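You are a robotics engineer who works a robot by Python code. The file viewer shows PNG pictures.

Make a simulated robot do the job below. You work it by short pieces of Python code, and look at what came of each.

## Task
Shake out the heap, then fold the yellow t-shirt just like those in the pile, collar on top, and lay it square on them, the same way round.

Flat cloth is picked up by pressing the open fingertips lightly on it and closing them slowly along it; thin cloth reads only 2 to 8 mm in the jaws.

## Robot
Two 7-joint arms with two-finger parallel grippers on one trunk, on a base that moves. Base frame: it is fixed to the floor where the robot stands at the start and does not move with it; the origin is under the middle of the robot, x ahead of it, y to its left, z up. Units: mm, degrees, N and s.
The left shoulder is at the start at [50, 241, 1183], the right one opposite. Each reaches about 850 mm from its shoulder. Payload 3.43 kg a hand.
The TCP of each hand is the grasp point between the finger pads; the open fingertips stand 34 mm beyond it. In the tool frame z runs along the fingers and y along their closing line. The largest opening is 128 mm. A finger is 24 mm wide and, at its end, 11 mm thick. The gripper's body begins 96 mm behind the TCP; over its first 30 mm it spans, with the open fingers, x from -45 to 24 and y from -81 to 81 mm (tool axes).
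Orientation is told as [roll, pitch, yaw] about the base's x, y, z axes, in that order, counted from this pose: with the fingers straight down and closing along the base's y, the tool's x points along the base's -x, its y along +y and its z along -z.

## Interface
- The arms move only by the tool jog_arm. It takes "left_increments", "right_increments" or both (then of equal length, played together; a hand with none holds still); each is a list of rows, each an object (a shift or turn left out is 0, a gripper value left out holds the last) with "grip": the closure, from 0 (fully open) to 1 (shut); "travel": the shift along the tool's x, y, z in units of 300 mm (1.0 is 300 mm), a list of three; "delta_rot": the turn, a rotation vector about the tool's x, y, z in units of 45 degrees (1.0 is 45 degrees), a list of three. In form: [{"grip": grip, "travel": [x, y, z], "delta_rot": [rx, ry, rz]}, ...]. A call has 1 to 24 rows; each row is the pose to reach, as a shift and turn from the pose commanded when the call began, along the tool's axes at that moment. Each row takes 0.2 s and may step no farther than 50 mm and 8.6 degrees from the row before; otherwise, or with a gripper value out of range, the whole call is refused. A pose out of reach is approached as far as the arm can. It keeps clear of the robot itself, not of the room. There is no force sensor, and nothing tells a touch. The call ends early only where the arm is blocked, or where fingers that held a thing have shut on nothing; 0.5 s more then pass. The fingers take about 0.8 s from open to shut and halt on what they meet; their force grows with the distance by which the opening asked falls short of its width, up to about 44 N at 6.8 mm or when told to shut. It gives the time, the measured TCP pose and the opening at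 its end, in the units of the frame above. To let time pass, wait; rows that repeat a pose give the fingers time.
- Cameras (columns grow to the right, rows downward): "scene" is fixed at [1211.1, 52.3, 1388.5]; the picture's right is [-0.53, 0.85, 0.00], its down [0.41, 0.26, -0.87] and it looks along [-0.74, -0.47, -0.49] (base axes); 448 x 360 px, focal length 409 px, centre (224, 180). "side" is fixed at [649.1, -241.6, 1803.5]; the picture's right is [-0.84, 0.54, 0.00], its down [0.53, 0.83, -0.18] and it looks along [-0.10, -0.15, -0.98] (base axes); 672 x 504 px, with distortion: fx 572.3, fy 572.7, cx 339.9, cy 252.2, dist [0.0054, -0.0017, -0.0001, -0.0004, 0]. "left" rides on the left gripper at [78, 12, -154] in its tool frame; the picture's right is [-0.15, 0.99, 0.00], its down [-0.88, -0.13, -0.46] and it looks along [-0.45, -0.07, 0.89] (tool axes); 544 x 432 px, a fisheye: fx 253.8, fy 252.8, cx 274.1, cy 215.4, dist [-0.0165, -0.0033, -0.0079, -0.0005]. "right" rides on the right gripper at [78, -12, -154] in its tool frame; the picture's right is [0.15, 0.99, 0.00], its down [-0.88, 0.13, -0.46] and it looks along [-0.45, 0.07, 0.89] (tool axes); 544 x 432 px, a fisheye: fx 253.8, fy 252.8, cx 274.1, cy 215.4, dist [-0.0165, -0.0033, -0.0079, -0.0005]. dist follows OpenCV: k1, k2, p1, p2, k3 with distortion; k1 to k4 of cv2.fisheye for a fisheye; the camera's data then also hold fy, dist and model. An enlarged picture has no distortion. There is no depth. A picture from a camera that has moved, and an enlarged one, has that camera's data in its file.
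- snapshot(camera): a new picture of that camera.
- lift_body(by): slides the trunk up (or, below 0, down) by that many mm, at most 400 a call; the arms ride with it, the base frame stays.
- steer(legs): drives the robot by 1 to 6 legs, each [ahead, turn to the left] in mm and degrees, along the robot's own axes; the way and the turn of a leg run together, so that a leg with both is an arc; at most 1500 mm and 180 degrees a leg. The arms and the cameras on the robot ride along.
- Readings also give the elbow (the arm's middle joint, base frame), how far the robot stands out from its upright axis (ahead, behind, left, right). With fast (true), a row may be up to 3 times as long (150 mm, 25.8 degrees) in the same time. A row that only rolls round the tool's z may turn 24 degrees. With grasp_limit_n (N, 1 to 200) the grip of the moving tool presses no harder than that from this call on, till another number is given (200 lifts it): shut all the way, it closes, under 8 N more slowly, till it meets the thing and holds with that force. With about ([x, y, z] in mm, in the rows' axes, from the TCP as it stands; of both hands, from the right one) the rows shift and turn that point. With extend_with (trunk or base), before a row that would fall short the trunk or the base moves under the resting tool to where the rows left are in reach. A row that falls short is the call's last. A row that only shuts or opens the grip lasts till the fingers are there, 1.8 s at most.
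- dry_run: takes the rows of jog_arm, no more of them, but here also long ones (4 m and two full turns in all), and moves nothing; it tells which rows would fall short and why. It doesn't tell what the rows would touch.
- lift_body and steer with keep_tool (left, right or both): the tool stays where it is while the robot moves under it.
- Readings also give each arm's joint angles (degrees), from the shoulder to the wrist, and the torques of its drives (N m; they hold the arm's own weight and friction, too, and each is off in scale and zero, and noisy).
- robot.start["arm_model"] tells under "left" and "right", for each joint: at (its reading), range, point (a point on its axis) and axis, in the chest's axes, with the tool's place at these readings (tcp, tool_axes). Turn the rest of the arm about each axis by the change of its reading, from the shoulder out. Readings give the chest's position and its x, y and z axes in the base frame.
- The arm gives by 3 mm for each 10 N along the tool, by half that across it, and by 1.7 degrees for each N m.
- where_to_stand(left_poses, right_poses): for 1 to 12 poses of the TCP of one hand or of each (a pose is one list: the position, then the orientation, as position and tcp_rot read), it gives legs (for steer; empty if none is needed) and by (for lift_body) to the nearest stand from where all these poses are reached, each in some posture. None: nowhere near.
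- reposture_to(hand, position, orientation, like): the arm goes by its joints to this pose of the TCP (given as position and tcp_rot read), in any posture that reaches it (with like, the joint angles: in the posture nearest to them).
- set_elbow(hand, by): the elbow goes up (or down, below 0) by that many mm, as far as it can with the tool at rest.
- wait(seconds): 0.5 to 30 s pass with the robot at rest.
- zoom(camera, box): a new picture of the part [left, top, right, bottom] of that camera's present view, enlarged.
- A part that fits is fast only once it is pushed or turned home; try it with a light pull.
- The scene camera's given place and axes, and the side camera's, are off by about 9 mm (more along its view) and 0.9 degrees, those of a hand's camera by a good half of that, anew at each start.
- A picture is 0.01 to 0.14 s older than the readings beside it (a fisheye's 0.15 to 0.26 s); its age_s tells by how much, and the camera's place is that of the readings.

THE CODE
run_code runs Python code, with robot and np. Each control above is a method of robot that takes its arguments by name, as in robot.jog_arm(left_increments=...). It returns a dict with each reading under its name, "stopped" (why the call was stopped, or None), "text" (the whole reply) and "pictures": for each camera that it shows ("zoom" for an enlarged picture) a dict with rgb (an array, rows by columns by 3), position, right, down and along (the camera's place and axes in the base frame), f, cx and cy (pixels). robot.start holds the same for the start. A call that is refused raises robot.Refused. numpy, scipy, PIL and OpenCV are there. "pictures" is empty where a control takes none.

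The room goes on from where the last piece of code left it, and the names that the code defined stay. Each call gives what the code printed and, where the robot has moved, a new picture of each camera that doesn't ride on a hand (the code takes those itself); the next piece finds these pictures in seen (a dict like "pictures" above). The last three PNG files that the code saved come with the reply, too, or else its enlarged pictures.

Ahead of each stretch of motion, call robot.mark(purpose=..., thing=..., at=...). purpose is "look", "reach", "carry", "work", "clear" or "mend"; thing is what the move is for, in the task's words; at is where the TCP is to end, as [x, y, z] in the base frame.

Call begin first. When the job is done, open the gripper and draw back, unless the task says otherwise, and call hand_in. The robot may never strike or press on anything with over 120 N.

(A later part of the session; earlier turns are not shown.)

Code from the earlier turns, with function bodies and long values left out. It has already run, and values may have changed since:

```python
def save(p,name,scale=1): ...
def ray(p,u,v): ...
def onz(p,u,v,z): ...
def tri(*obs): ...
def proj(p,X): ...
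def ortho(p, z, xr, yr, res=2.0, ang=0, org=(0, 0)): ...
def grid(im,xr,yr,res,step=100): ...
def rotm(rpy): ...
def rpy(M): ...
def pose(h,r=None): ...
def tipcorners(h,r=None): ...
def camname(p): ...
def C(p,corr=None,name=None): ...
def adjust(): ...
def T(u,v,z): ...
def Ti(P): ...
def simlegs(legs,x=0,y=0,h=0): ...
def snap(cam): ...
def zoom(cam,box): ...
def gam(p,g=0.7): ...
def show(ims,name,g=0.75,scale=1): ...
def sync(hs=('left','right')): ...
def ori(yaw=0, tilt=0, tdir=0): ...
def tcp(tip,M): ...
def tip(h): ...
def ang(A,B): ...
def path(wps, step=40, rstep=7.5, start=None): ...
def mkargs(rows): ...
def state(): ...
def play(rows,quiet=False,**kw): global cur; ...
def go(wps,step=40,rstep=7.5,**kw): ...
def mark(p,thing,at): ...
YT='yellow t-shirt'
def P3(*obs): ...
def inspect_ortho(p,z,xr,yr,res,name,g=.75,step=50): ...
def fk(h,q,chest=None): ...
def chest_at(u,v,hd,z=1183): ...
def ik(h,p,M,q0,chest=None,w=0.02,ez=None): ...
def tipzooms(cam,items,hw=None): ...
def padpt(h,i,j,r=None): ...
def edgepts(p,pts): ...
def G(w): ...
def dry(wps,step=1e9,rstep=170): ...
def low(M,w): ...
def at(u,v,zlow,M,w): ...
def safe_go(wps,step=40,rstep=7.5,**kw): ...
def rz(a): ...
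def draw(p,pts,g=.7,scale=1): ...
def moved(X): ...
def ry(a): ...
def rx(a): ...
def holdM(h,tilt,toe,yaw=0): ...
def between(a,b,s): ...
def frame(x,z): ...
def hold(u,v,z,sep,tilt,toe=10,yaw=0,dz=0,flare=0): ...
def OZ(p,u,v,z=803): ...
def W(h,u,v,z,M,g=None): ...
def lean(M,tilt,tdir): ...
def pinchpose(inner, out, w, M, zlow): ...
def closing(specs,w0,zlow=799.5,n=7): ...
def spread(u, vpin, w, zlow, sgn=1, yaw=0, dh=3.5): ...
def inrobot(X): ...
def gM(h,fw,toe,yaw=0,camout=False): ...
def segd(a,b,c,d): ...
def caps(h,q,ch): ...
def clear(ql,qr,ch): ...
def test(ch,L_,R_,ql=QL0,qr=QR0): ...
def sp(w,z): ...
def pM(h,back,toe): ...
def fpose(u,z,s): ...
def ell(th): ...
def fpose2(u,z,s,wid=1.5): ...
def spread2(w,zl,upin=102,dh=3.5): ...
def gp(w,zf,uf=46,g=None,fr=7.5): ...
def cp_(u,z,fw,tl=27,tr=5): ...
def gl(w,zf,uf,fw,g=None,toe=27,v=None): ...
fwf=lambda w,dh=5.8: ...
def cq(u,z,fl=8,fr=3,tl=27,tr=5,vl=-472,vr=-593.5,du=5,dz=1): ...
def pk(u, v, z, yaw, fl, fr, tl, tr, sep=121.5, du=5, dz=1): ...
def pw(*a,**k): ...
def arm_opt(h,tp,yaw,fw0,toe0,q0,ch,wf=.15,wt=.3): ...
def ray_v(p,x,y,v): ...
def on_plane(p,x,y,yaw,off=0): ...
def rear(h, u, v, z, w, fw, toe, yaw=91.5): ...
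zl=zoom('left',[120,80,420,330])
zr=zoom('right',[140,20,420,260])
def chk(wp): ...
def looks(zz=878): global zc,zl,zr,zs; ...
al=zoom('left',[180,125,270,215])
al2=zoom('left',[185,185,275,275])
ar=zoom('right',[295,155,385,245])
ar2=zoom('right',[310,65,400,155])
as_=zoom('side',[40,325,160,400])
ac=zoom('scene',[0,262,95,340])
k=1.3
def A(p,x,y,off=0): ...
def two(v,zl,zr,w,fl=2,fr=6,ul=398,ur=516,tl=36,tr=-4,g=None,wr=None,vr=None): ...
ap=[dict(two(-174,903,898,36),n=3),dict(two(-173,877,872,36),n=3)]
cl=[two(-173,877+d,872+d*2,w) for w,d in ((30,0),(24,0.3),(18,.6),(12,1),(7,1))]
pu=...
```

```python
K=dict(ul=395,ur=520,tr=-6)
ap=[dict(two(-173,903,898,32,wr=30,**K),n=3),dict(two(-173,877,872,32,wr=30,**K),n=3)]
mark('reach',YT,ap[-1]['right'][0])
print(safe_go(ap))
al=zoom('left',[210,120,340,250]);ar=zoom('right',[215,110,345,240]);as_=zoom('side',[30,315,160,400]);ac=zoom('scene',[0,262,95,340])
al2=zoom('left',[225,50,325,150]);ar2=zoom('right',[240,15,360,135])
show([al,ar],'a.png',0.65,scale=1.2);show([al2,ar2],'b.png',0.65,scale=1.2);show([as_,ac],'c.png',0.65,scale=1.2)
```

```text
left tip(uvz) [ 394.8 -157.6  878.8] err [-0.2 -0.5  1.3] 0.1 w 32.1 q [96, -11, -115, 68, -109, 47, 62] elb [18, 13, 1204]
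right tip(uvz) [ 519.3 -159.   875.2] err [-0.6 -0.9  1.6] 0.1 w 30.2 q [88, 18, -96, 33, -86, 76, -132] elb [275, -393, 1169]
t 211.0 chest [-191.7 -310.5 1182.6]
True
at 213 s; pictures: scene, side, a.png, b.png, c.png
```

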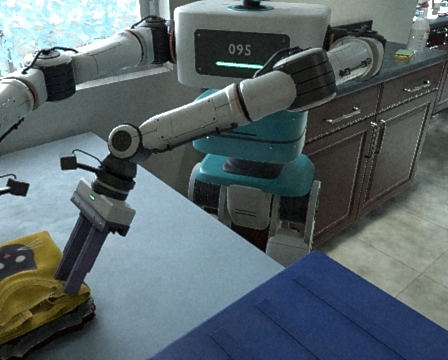

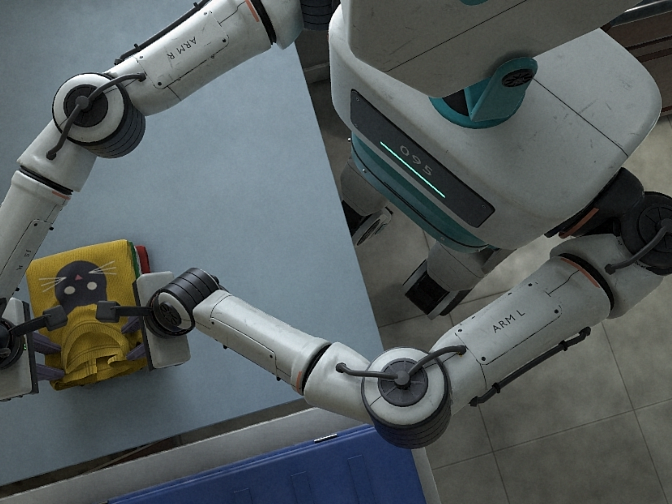

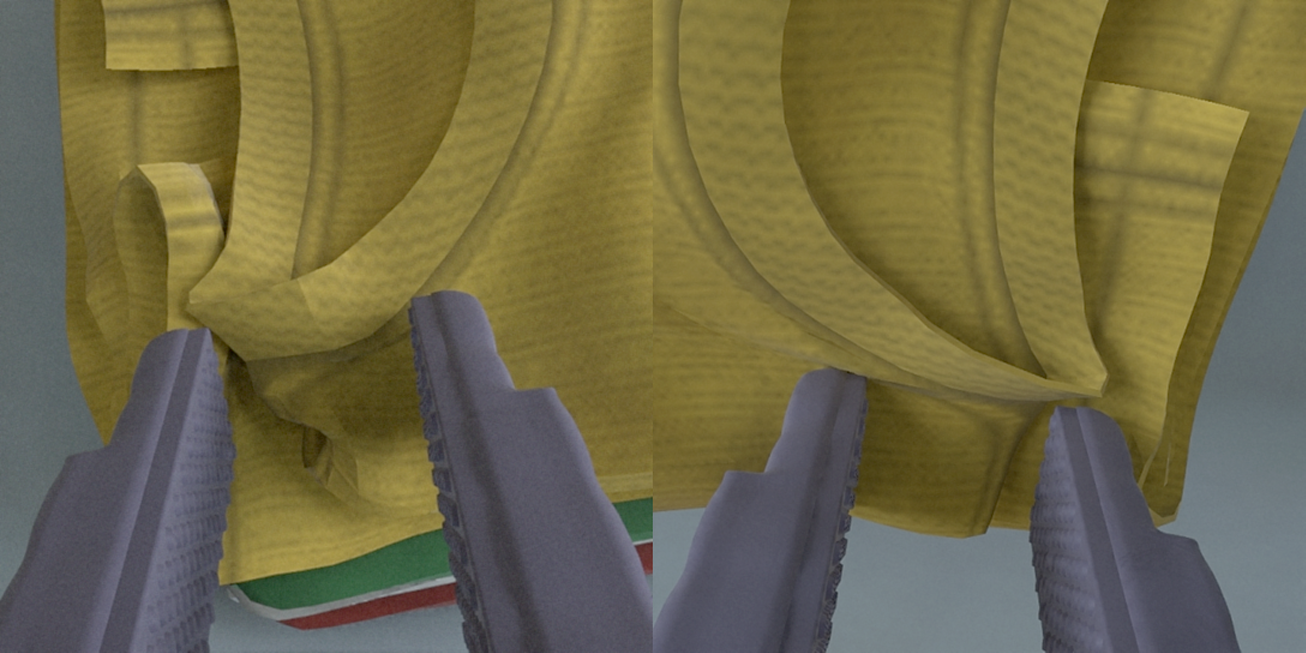

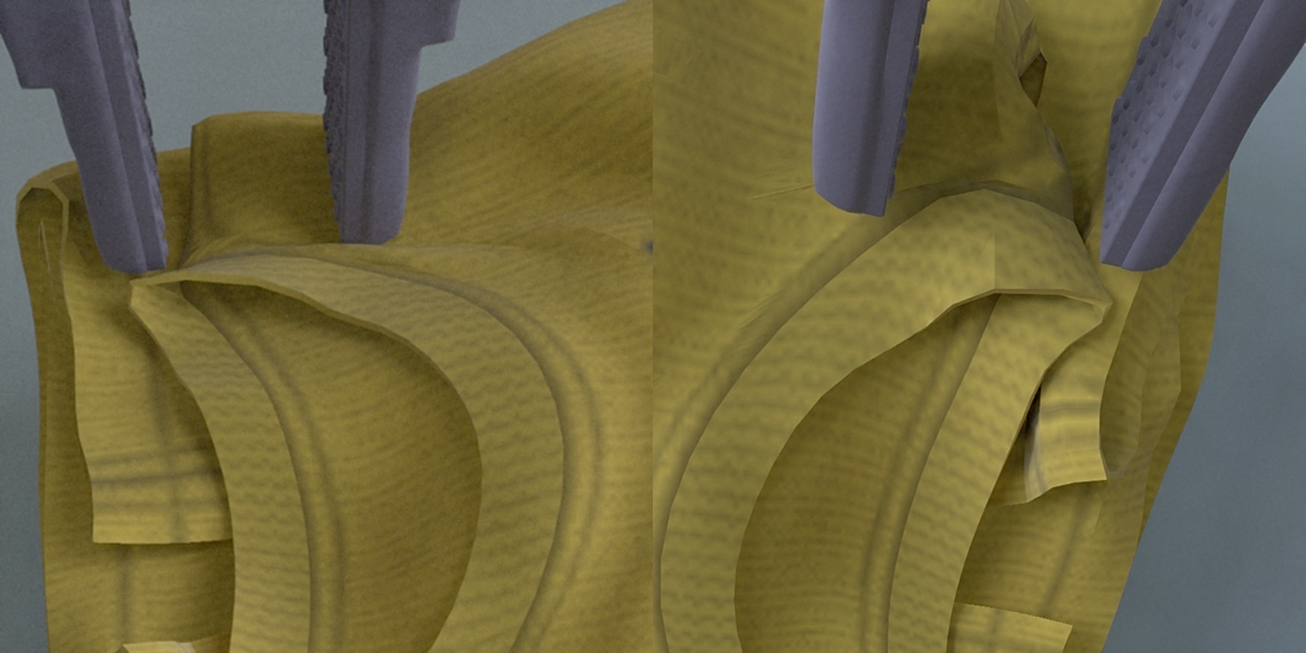

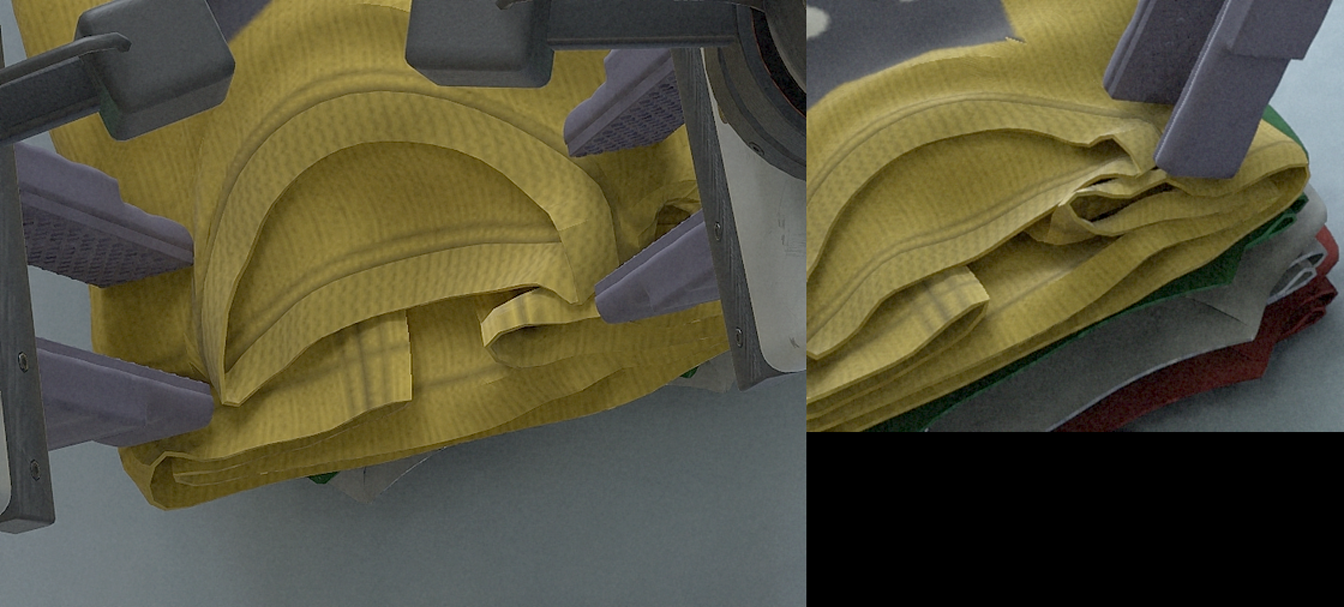

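```python
k=1.2
print('far shoulder corner',P3(A(ar,986,533,653),A(al2,194,126)))
print('far band/shoulder',P3(A(ar,1045,402,653),A(al2,183,262),A(as_,207,378)))
print('far front tip',P3(A(ar,1055,407,653),A(al2,165,268),A(as_,212,385)))
print('near band/shoulder',P3(A(al,243,361),A(ar2,1074,222,653),A(as_,618,258)))
print('near arch',P3(A(al,308,424),A(ar2,1022,75,653)))
print('near front tip',P3(A(al,208,329),A(ar2,1101,263,653),A(as_,596,285)))
```

```text
far shoulder corner (array([ 526.3, -152.8,  886.3]), array([0., 0.]))
far band/shoulder (array([ 506.2, -146.2,  879.4]), array([1.5, 1.1, 1.2]))
far front tip (array([ 506.2, -143.8,  879. ]), array([0.7, 0.4, 0.4]))
near band/shoulder (array([ 397.7, -146. ,  886.1]), array([1. , 0.1, 1.1]))
near arch (array([ 385.3, -157.1,  890.9]), array([1.8, 1.8]))
near front tip (array([ 402.7, -141.2,  890. ]), array([1. , 0.5, 0.7]))
at 213 s; pictures: none, as the robot has not moved
```

```python
cl=[two(-173,876,870.5,27,wr=25,**K),two(-173,875.5,870.5,21,wr=20,**K),two(-172.5,875.5,871,15,wr=14,**K),two(-172,875.5,871.5,9,wr=8,**K),two(-171,876,872,5,g=1.,**K),two(-171,876,872,5,g=1.,**K)]
print(safe_go(cl))
def looks2():
    global al,ar,as_,ac,al2,ar2
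    al=zoom('left',[210,120,340,250]);ar=zoom('right',[215,110,345,240]);as_=zoom('side',[30,315,160,400]);ac=zoom('scene',[0,262,95,340])
    al2=zoom('left',[225,50,325,150]);ar2=zoom('right',[240,15,360,135])
    show([al,ar],'a.png',0.65,scale=1.2);show([al2,ar2],'b.png',0.65,scale=1.2);show([as_,ac],'c.png',0.65,scale=1.2)
looks2()
```

```text
left tip(uvz) [ 394.1 -167.9  877.6] err [-1.   0.5  1.4] 0.4 w 3.2 q [96, -13, -115, 68, -110, 48, 64] elb [21, 6, 1203]
right tip(uvz) [ 519.1 -168.4  873.9] err [-1.1  0.1  1.6] 0.2 w 2.7 q [88, 21, -96, 38, -87, 76, -131] elb [279, -409, 1169]
t 216.1 chest [-192.1 -310.4 1182.5]
True
at 216 s; pictures: scene, side, a.png, b.png, c.png
```

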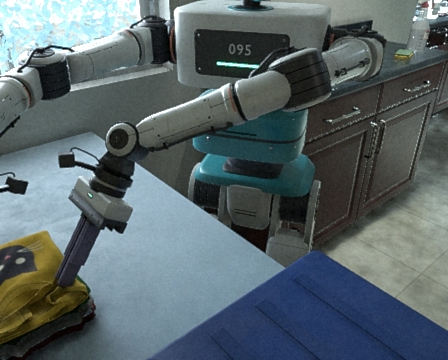

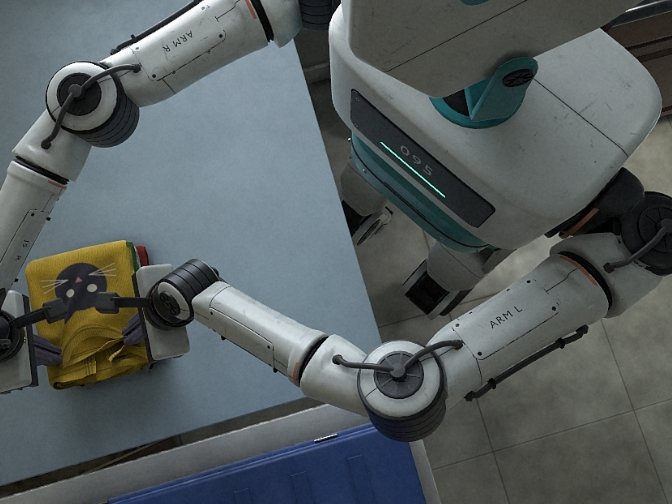

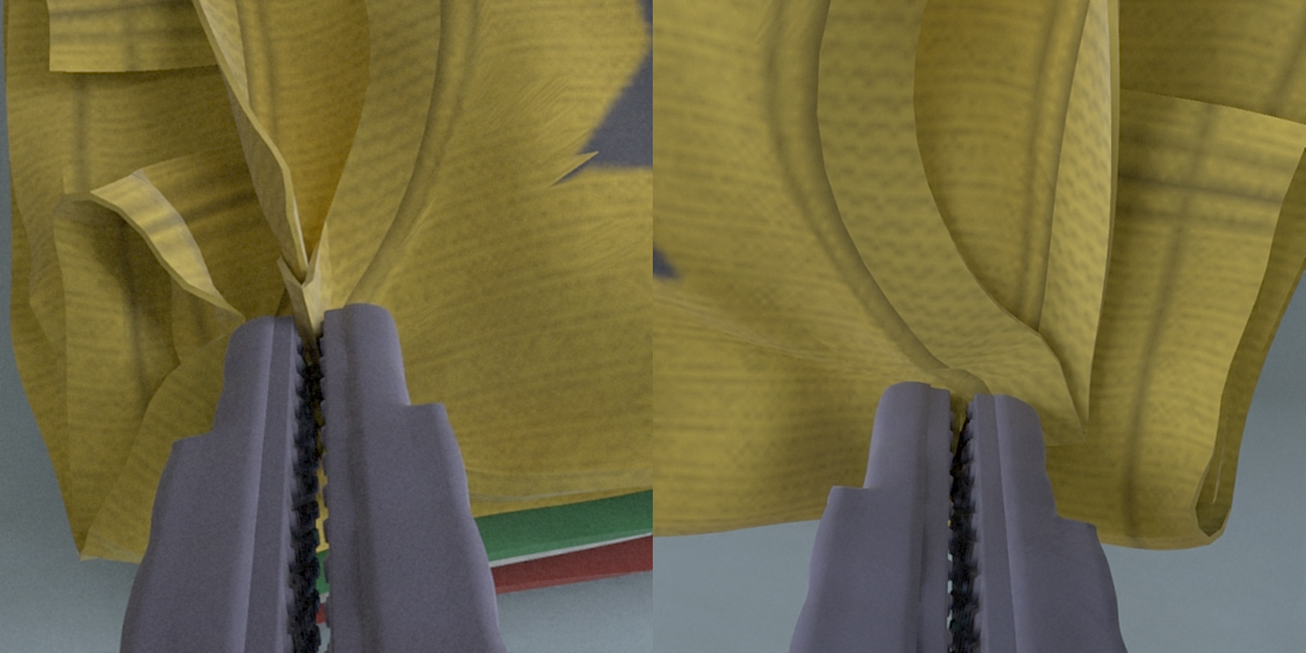

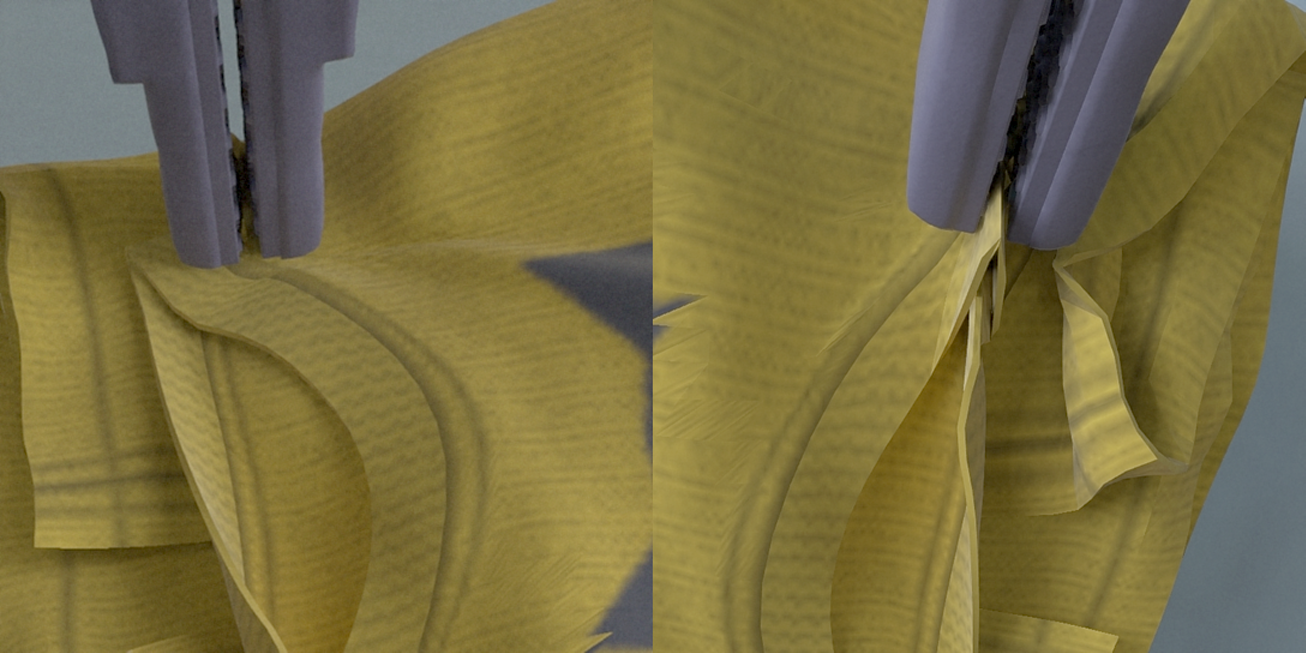

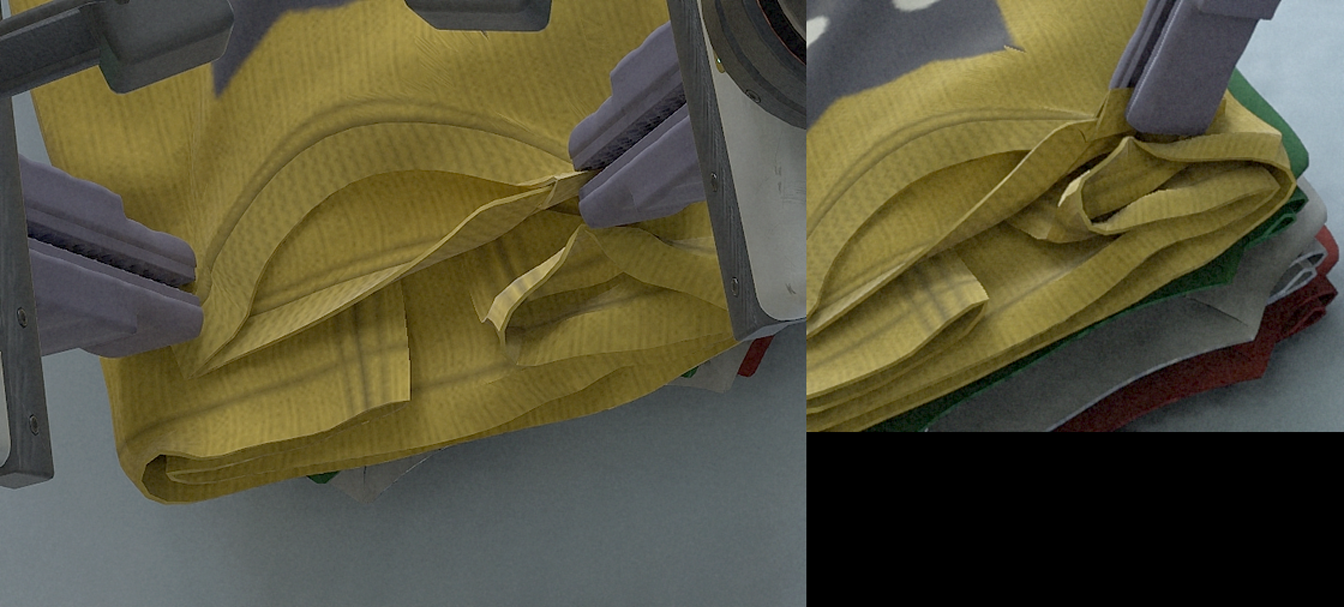

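```python
pu=[two(-168,884,881,5,g=1.,ul=394,ur=520,tr=-6),two(-161,888,886,5,g=1.,ul=391,ur=520.5,tr=-7),two(-154,889,887,5,g=1.,ul=388,ur=521,tr=-8)]
mark('work',YT,pu[-1]['right'][0])
print(safe_go(pu))
looks()
```

```text
left tip(uvz) [ 387.3 -152.2  889.3] err [-0.8 -0.6  0.1] 0.2 w 3.2 q [98, -10, -116, 72, -109, 47, 64] elb [15, 21, 1217]
right tip(uvz) [ 520.2 -152.7  887.2] err [-0.9 -1.3 -0. ] 0.3 w 2.7 q [89, 19, -96, 38, -88, 76, -128] elb [277, -400, 1176]
t 217.2 chest [-191.5 -310.5 1182.3]
True
at 218 s; pictures: scene, side, a.png, b.png, c.png
```

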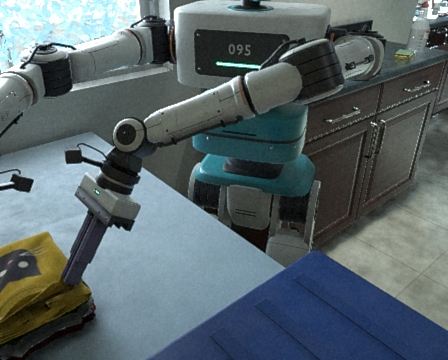

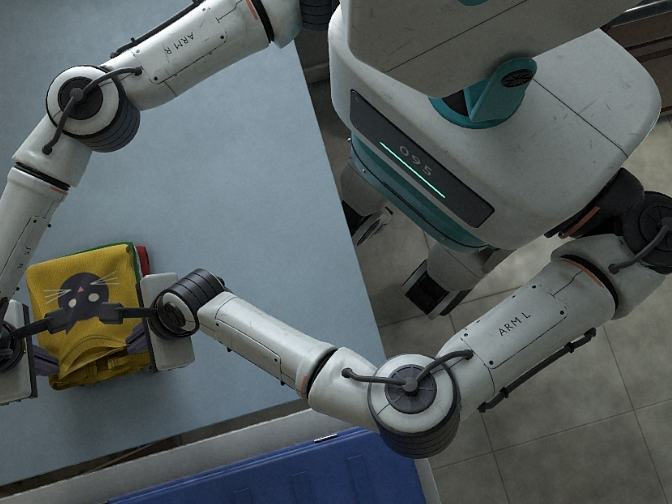

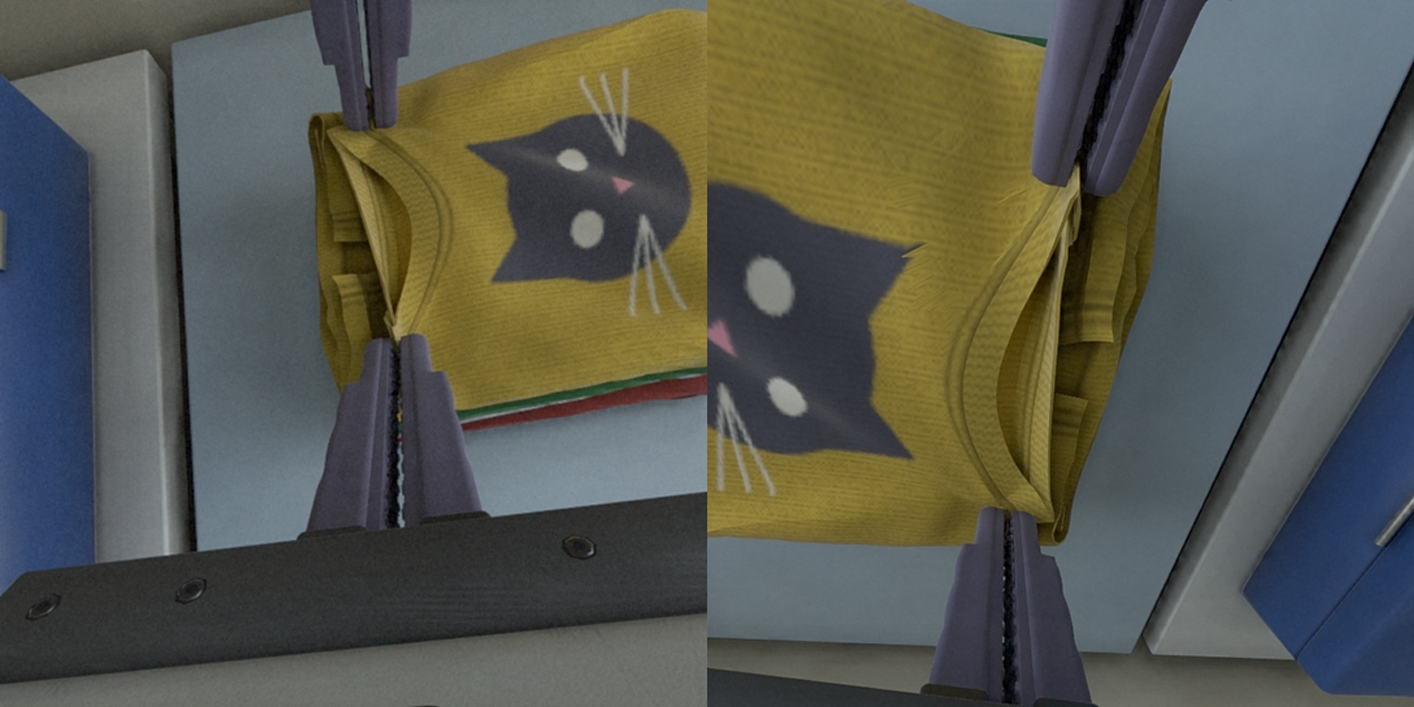

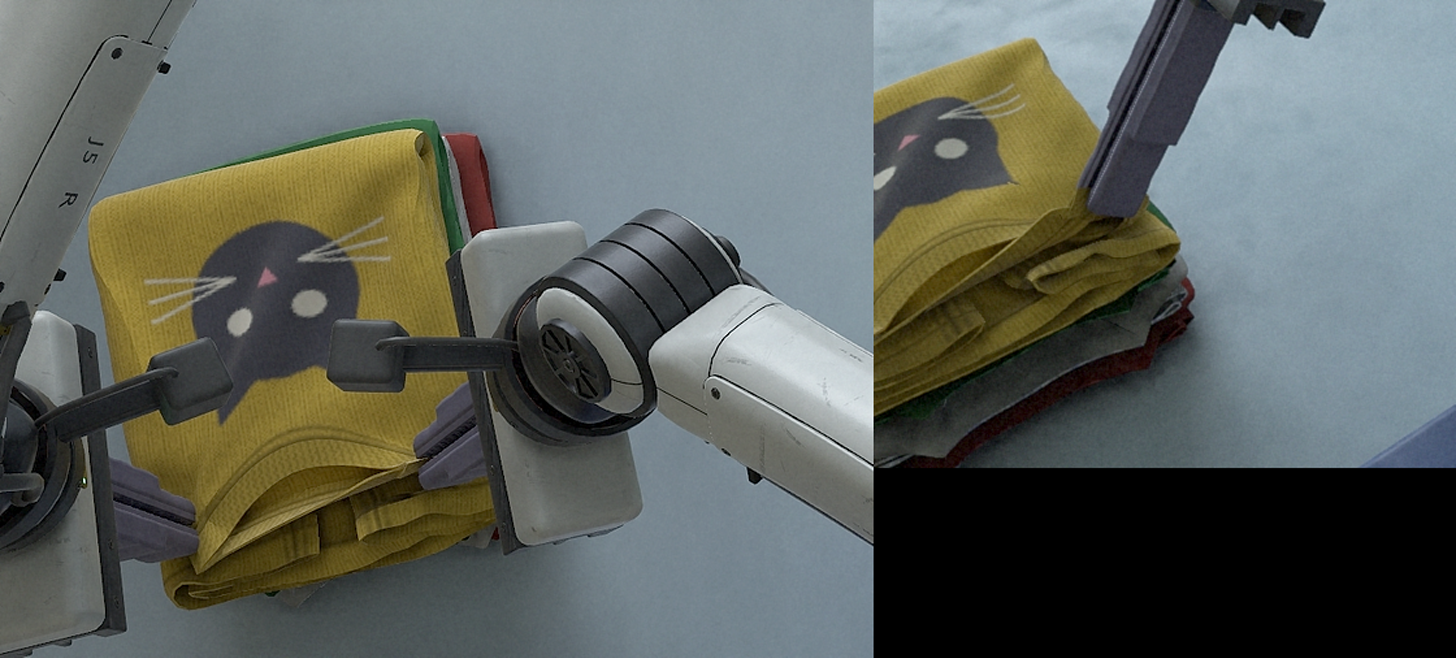

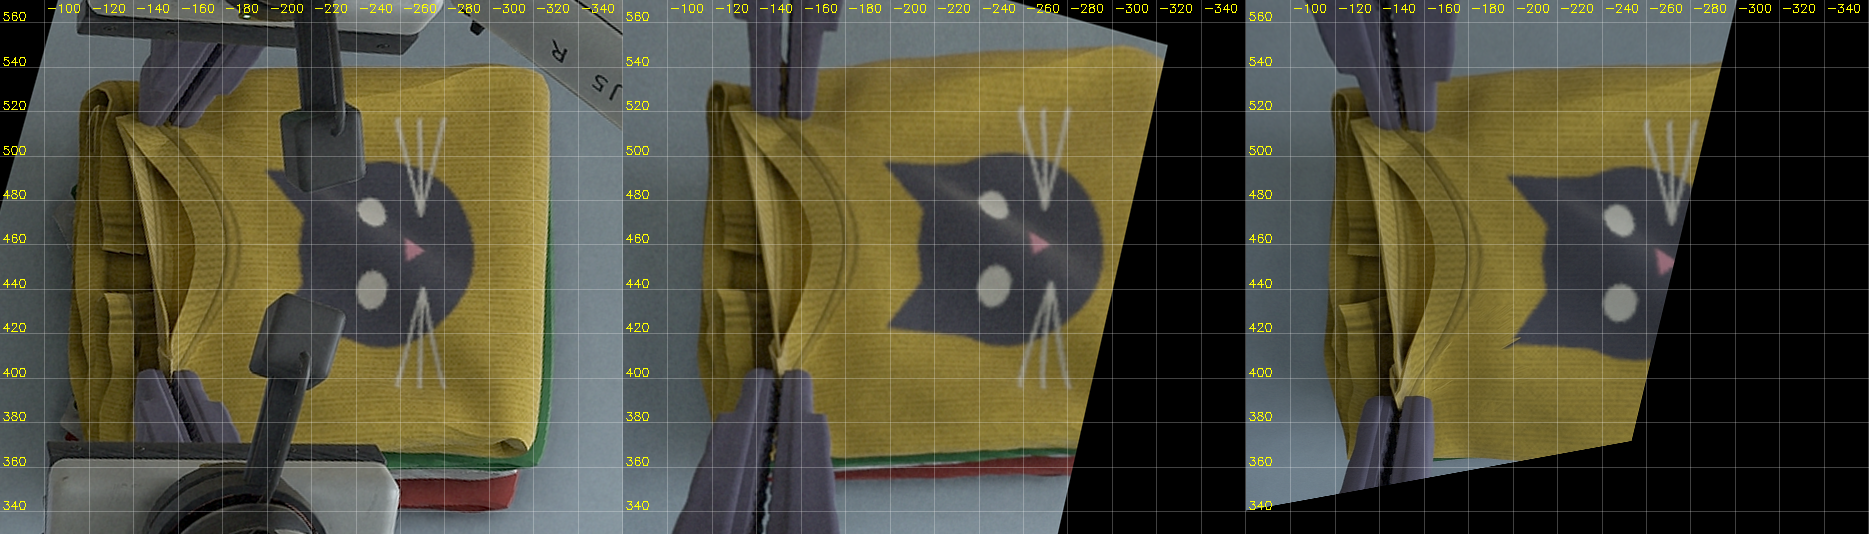

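```python
K2=dict(ul=387,ur=521)
rl=[two(-151,885,882,5,g=1.,tr=-9,**K2),two(-151,884,880,16,fl=0,fr=5,tr=-10,**K2),two(-151,884,880,28,fl=-1,fr=5,tr=-10,**K2),two(-150,884,880,40,fl=-2,fr=5,tr=-11,**K2)]
chk(rl[-1])
mark('clear',YT,rl[-1]['right'][0])
print(safe_go(rl))
looks2()
```

```text
('L', [95, -4, -112, 73, -110, 45, 60], 0, 'R', [94, 14, -115, 35, -73, 69, -127], 0, 'elbv', -371, 'clr', [22.0, 4.0, 4.0])
left tip(uvz) [ 387.  -130.8  883.5] err [-0.  -0.9  0.2] 0.3 w 40.3 q [97, -5, -115, 73, -108, 43, 61] elb [6, 46, 1210]
right tip(uvz) [ 519.9 -130.6  881.5] err [-1.1 -0.4 -0.3] 0.2 w 40.5 q [89, 15, -98, 35, -90, 74, -126] elb [269, -377, 1173]
t 219.7 chest [-191.4 -310.5 1182.3]
True
at 220 s; pictures: scene, side, a.png, b.png, c.png
```

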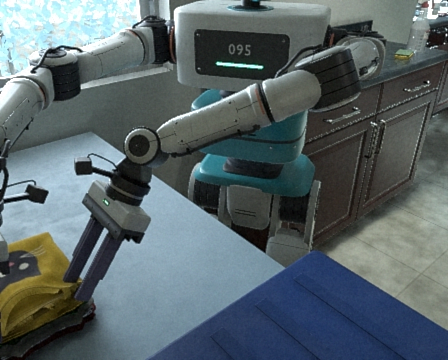

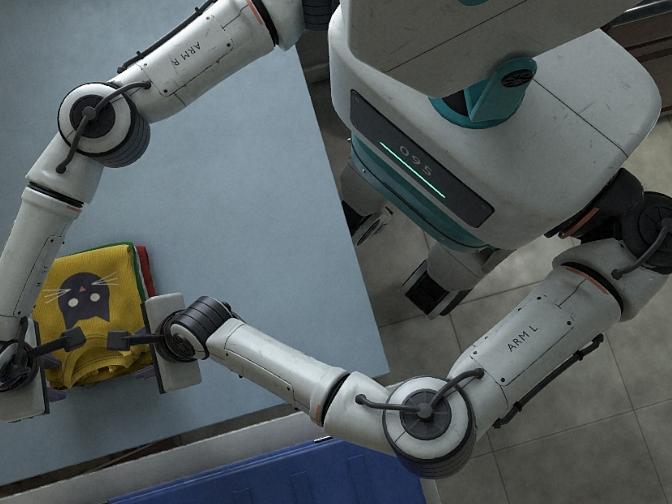

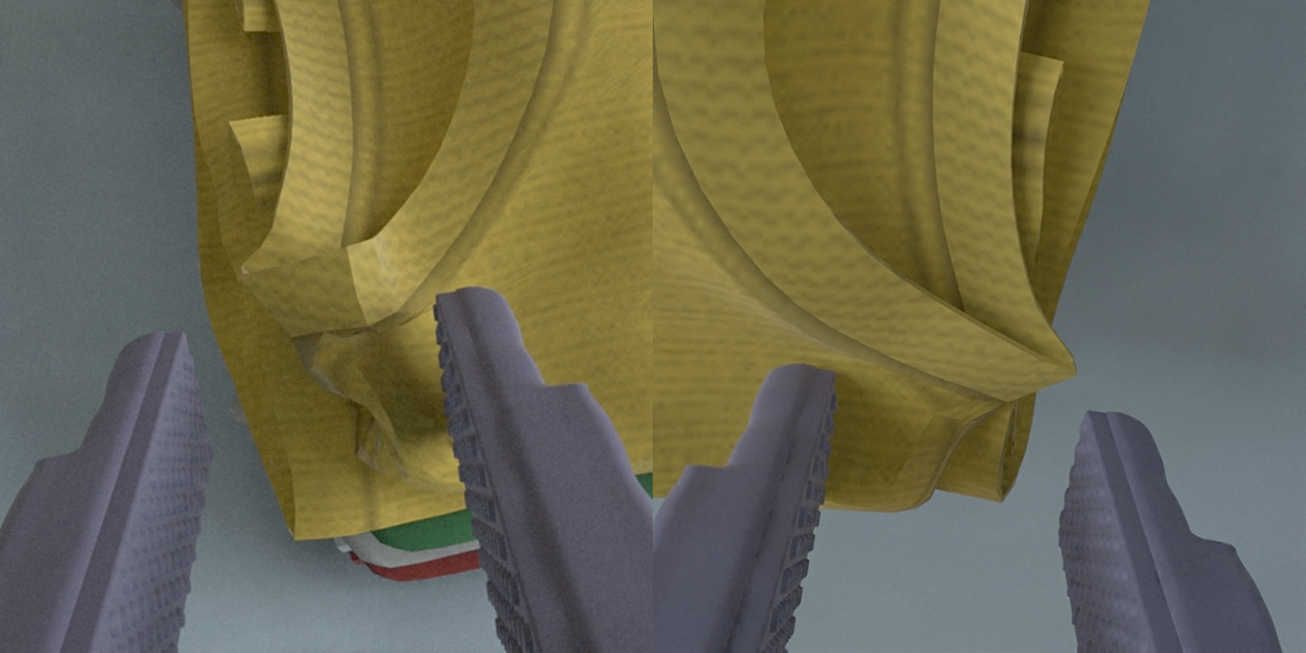

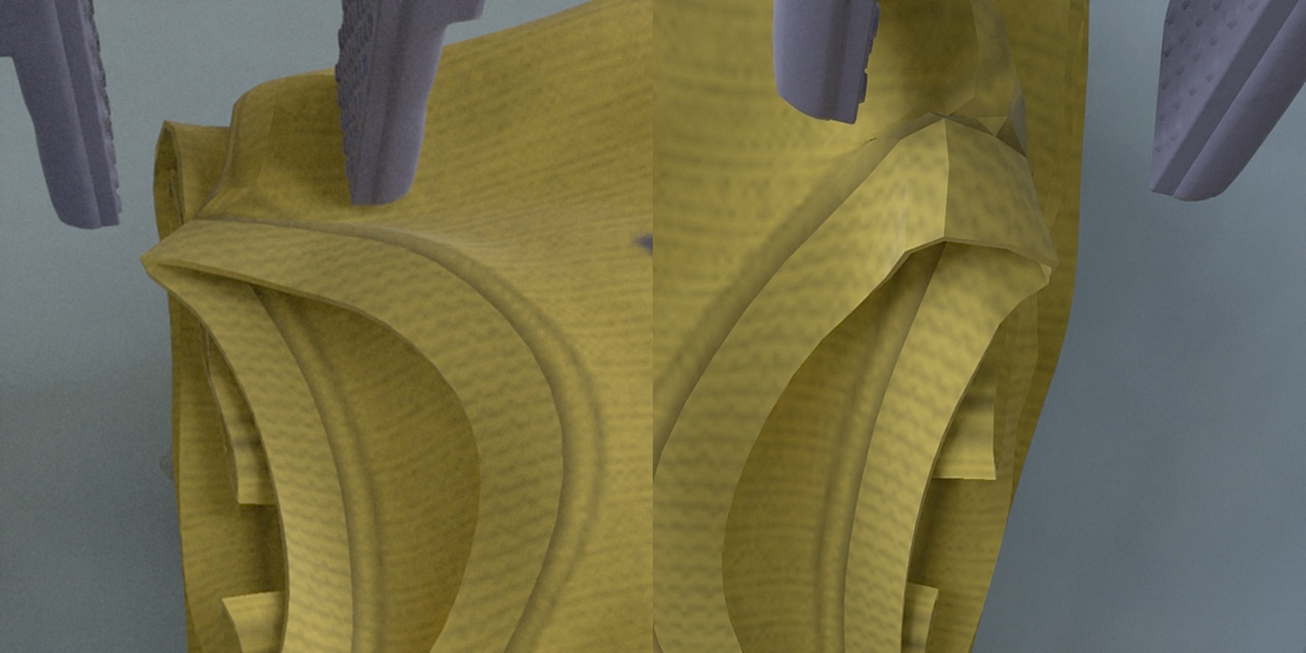

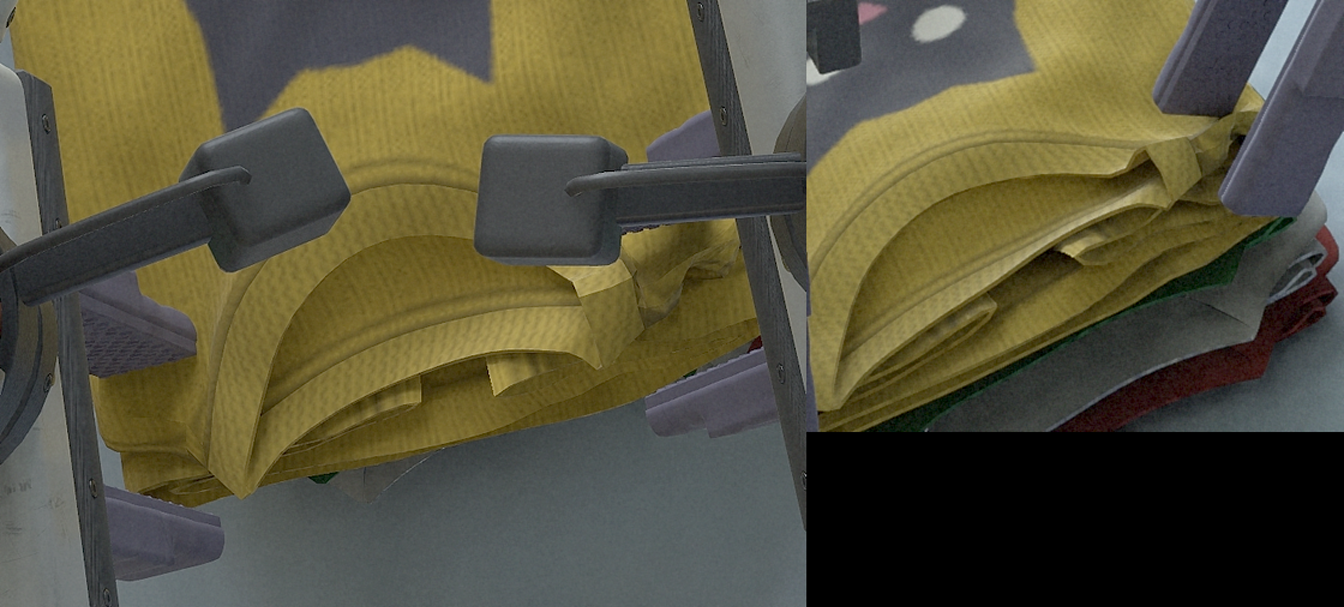

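```python
k=1.2
print('near neck',P3(A(al,243,271),A(ar2,1056,263,653),A(as_,602,367),A(ac,1170,208,807)))
print('near band kink',P3(A(al,347,247),A(ar2,945,241,653),A(as_,578,292),A(ac,1143,146,807)))
print('near band/shoulder',P3(A(al,293,338),A(as_,642,327),A(ac,1201,172,807)))
print('near shoulder corner',P3(A(al,398,482),A(ac,1255,88,807)),P3(A(al,358,458),A(as_,730,270)))
print('far neck',P3(A(ar,1074,372,653),A(al2,143,262),A(as_,245,497)))
print('far shoulder corner',P3(A(ar,925,505,653),A(al2,235,105),A(as_,106,445)))
print('far hem top',P3(A(ar,1002,500,653),A(al2,168,123)))
looks()
```

```text
near neck (array([ 405.6, -119.8,  887. ]), array([1.2, 2.3, 0.7, 1.3]))
near band kink (array([ 404.7, -138.2,  896.4]), array([0.6, 1.2, 1.4, 0.9]))
near band/shoulder (array([ 394.1, -127.2,  886.6]), array([0.4, 0.4, 0.1]))
near shoulder corner (array([ 368.1, -141.4,  894.2]), array([1.5, 1.5])) (array([ 374.1, -136. ,  874.4]), array([1.3, 1.3]))
far neck (array([ 501. , -113.2,  882.5]), array([0.8, 0.2, 0.6]))
far shoulder corner (array([ 534. , -133.7,  878.7]), array([1.5, 1.2, 2.6]))
far hem top (array([ 524.8, -120.7,  885.8]), array([0.1, 0.1]))
at 220 s; pictures: a.png, b.png, c.png
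```

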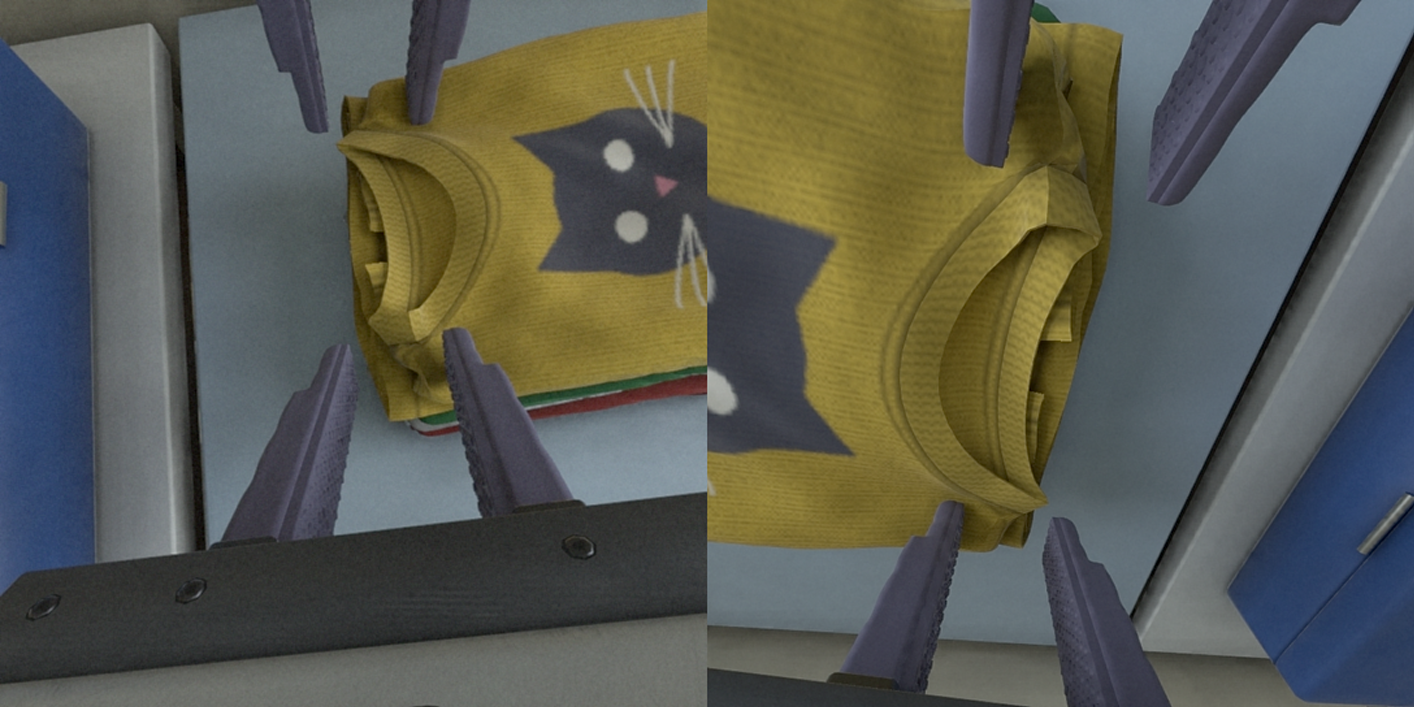

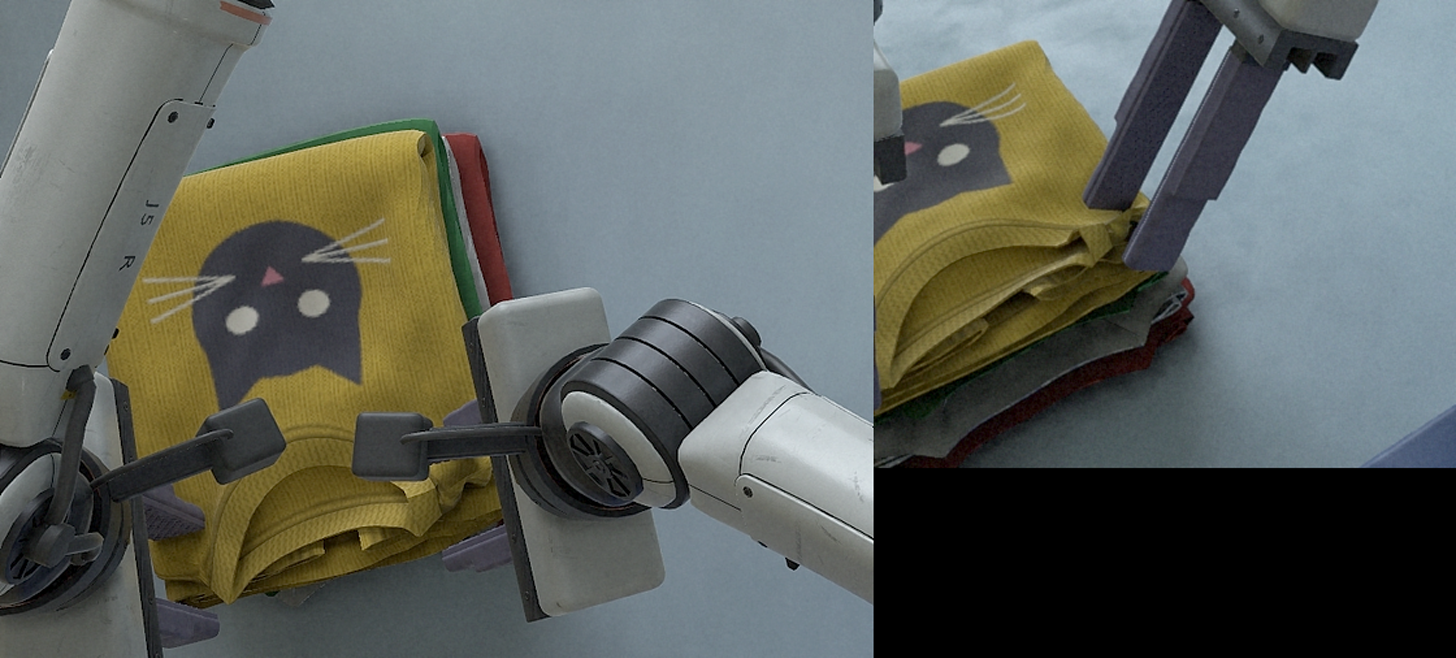

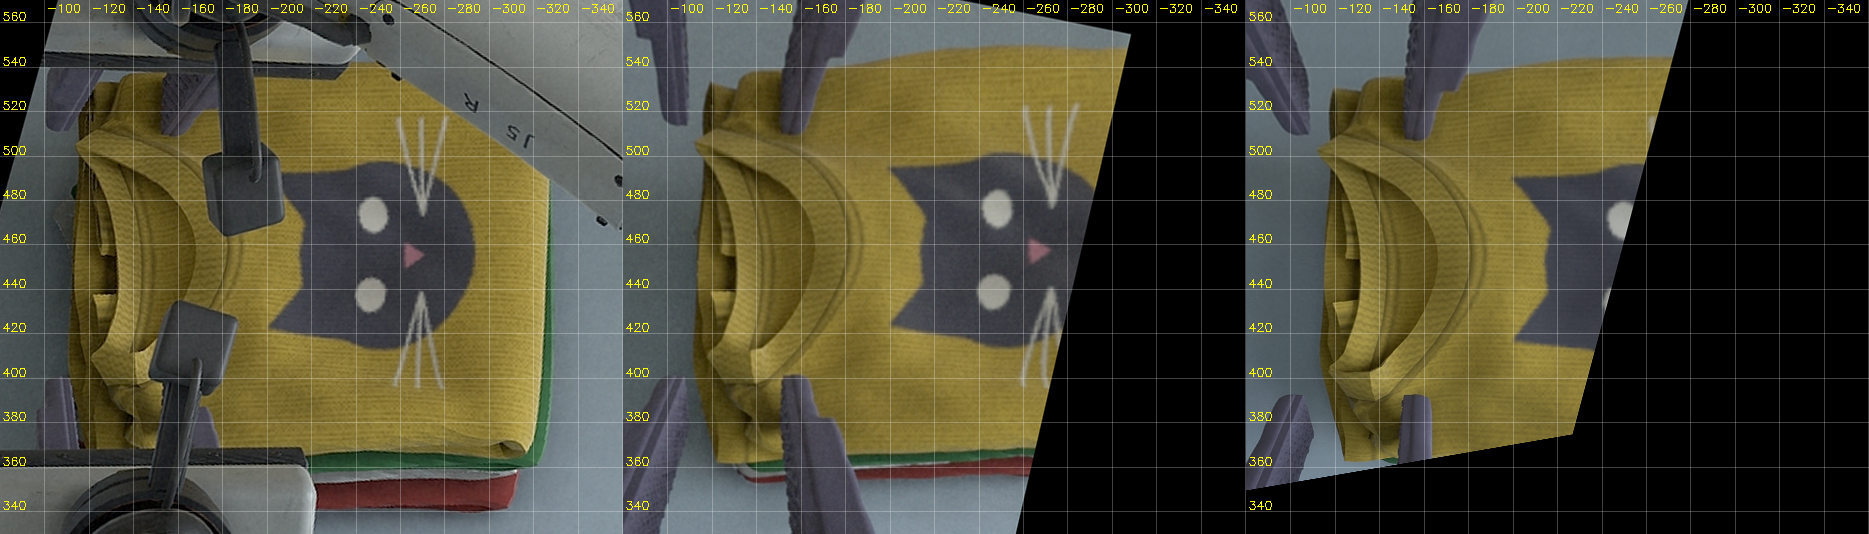

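```python
w1={**rear('left',388,-140,883,40,-2,35,90),**rear('right',521,-150,888,42,5,-11,90)}
w2={**rear('left',388,-130,882,40,-2,35,90),**rear('right',521,-152,900,46,5,-11,90)}
w3={**rear('left',387,-121,883,40,-2,35,90),**rear('right',520,-158,915,50,5,-10,90)}
w4={**rear('left',383,-114,900,44,-2,35,90),**rear('right',517,-168,932,54,5,-9,88)}
w5={**rear('left',365,-118,935,56,-2,33,85),**rear('right',503,-200,960,64,5,-6,82)}
for w in (w1,w3,w4,w5): chk(w)
mark('work',YT,w3['left'][0])
t=dry([w1,w2,w3,w4,w5],40,7.5)
if 'every row' in t:
    print(go([w1,w2,w3,w4,dict(w5,n=2)]))
    looks()
```

```text
('L', [95, -3, -112, 72, -107, 45, 56], 0, 'R', [94, 14, -113, 35, -76, 70, -127], 0, 'elbv', -371, 'clr', [19.0, 4.0, 4.0])
('L', [95, -1, -112, 72, -106, 44, 54], 0, 'R', [94, 15, -103, 35, -83, 76, -128], 0, 'elbv', -377, 'clr', [31.0, 4.0, 4.0])
('L', [95, 2, -108, 74, -107, 47, 52], 0, 'R', [94, 17, -97, 36, -88, 80, -126], 0, 'elbv', -385, 'clr', [43.0, 4.0, 4.0])
('L', [94, 6, -100, 78, -104, 54, 41], 0, 'R', [94, 22, -87, 43, -94, 88, -119], 0, 'elbv', -415, 'clr', [63.0, 4.0, 4.0])
every row is in reach
left tip(uvz) [367.2 -90.9 934.6] err [-0.2 -0.7  0.6] 0.2 w 56.2 q [101, 5, -110, 78, -96, 46, 44] elb [-23, 89, 1238]
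right tip(uvz) [ 506.3 -168.9  963. ] err [-1.3 -0.7  0.2] 0.4 w 63.8 q [98, 23, -98, 44, -84, 84, -118] elb [280, -419, 1220]
t 221.6 chest [-191.4 -310.4 1182.8]
True
at 222 s; pictures: scene, side, a.png, b.png, c.png
```

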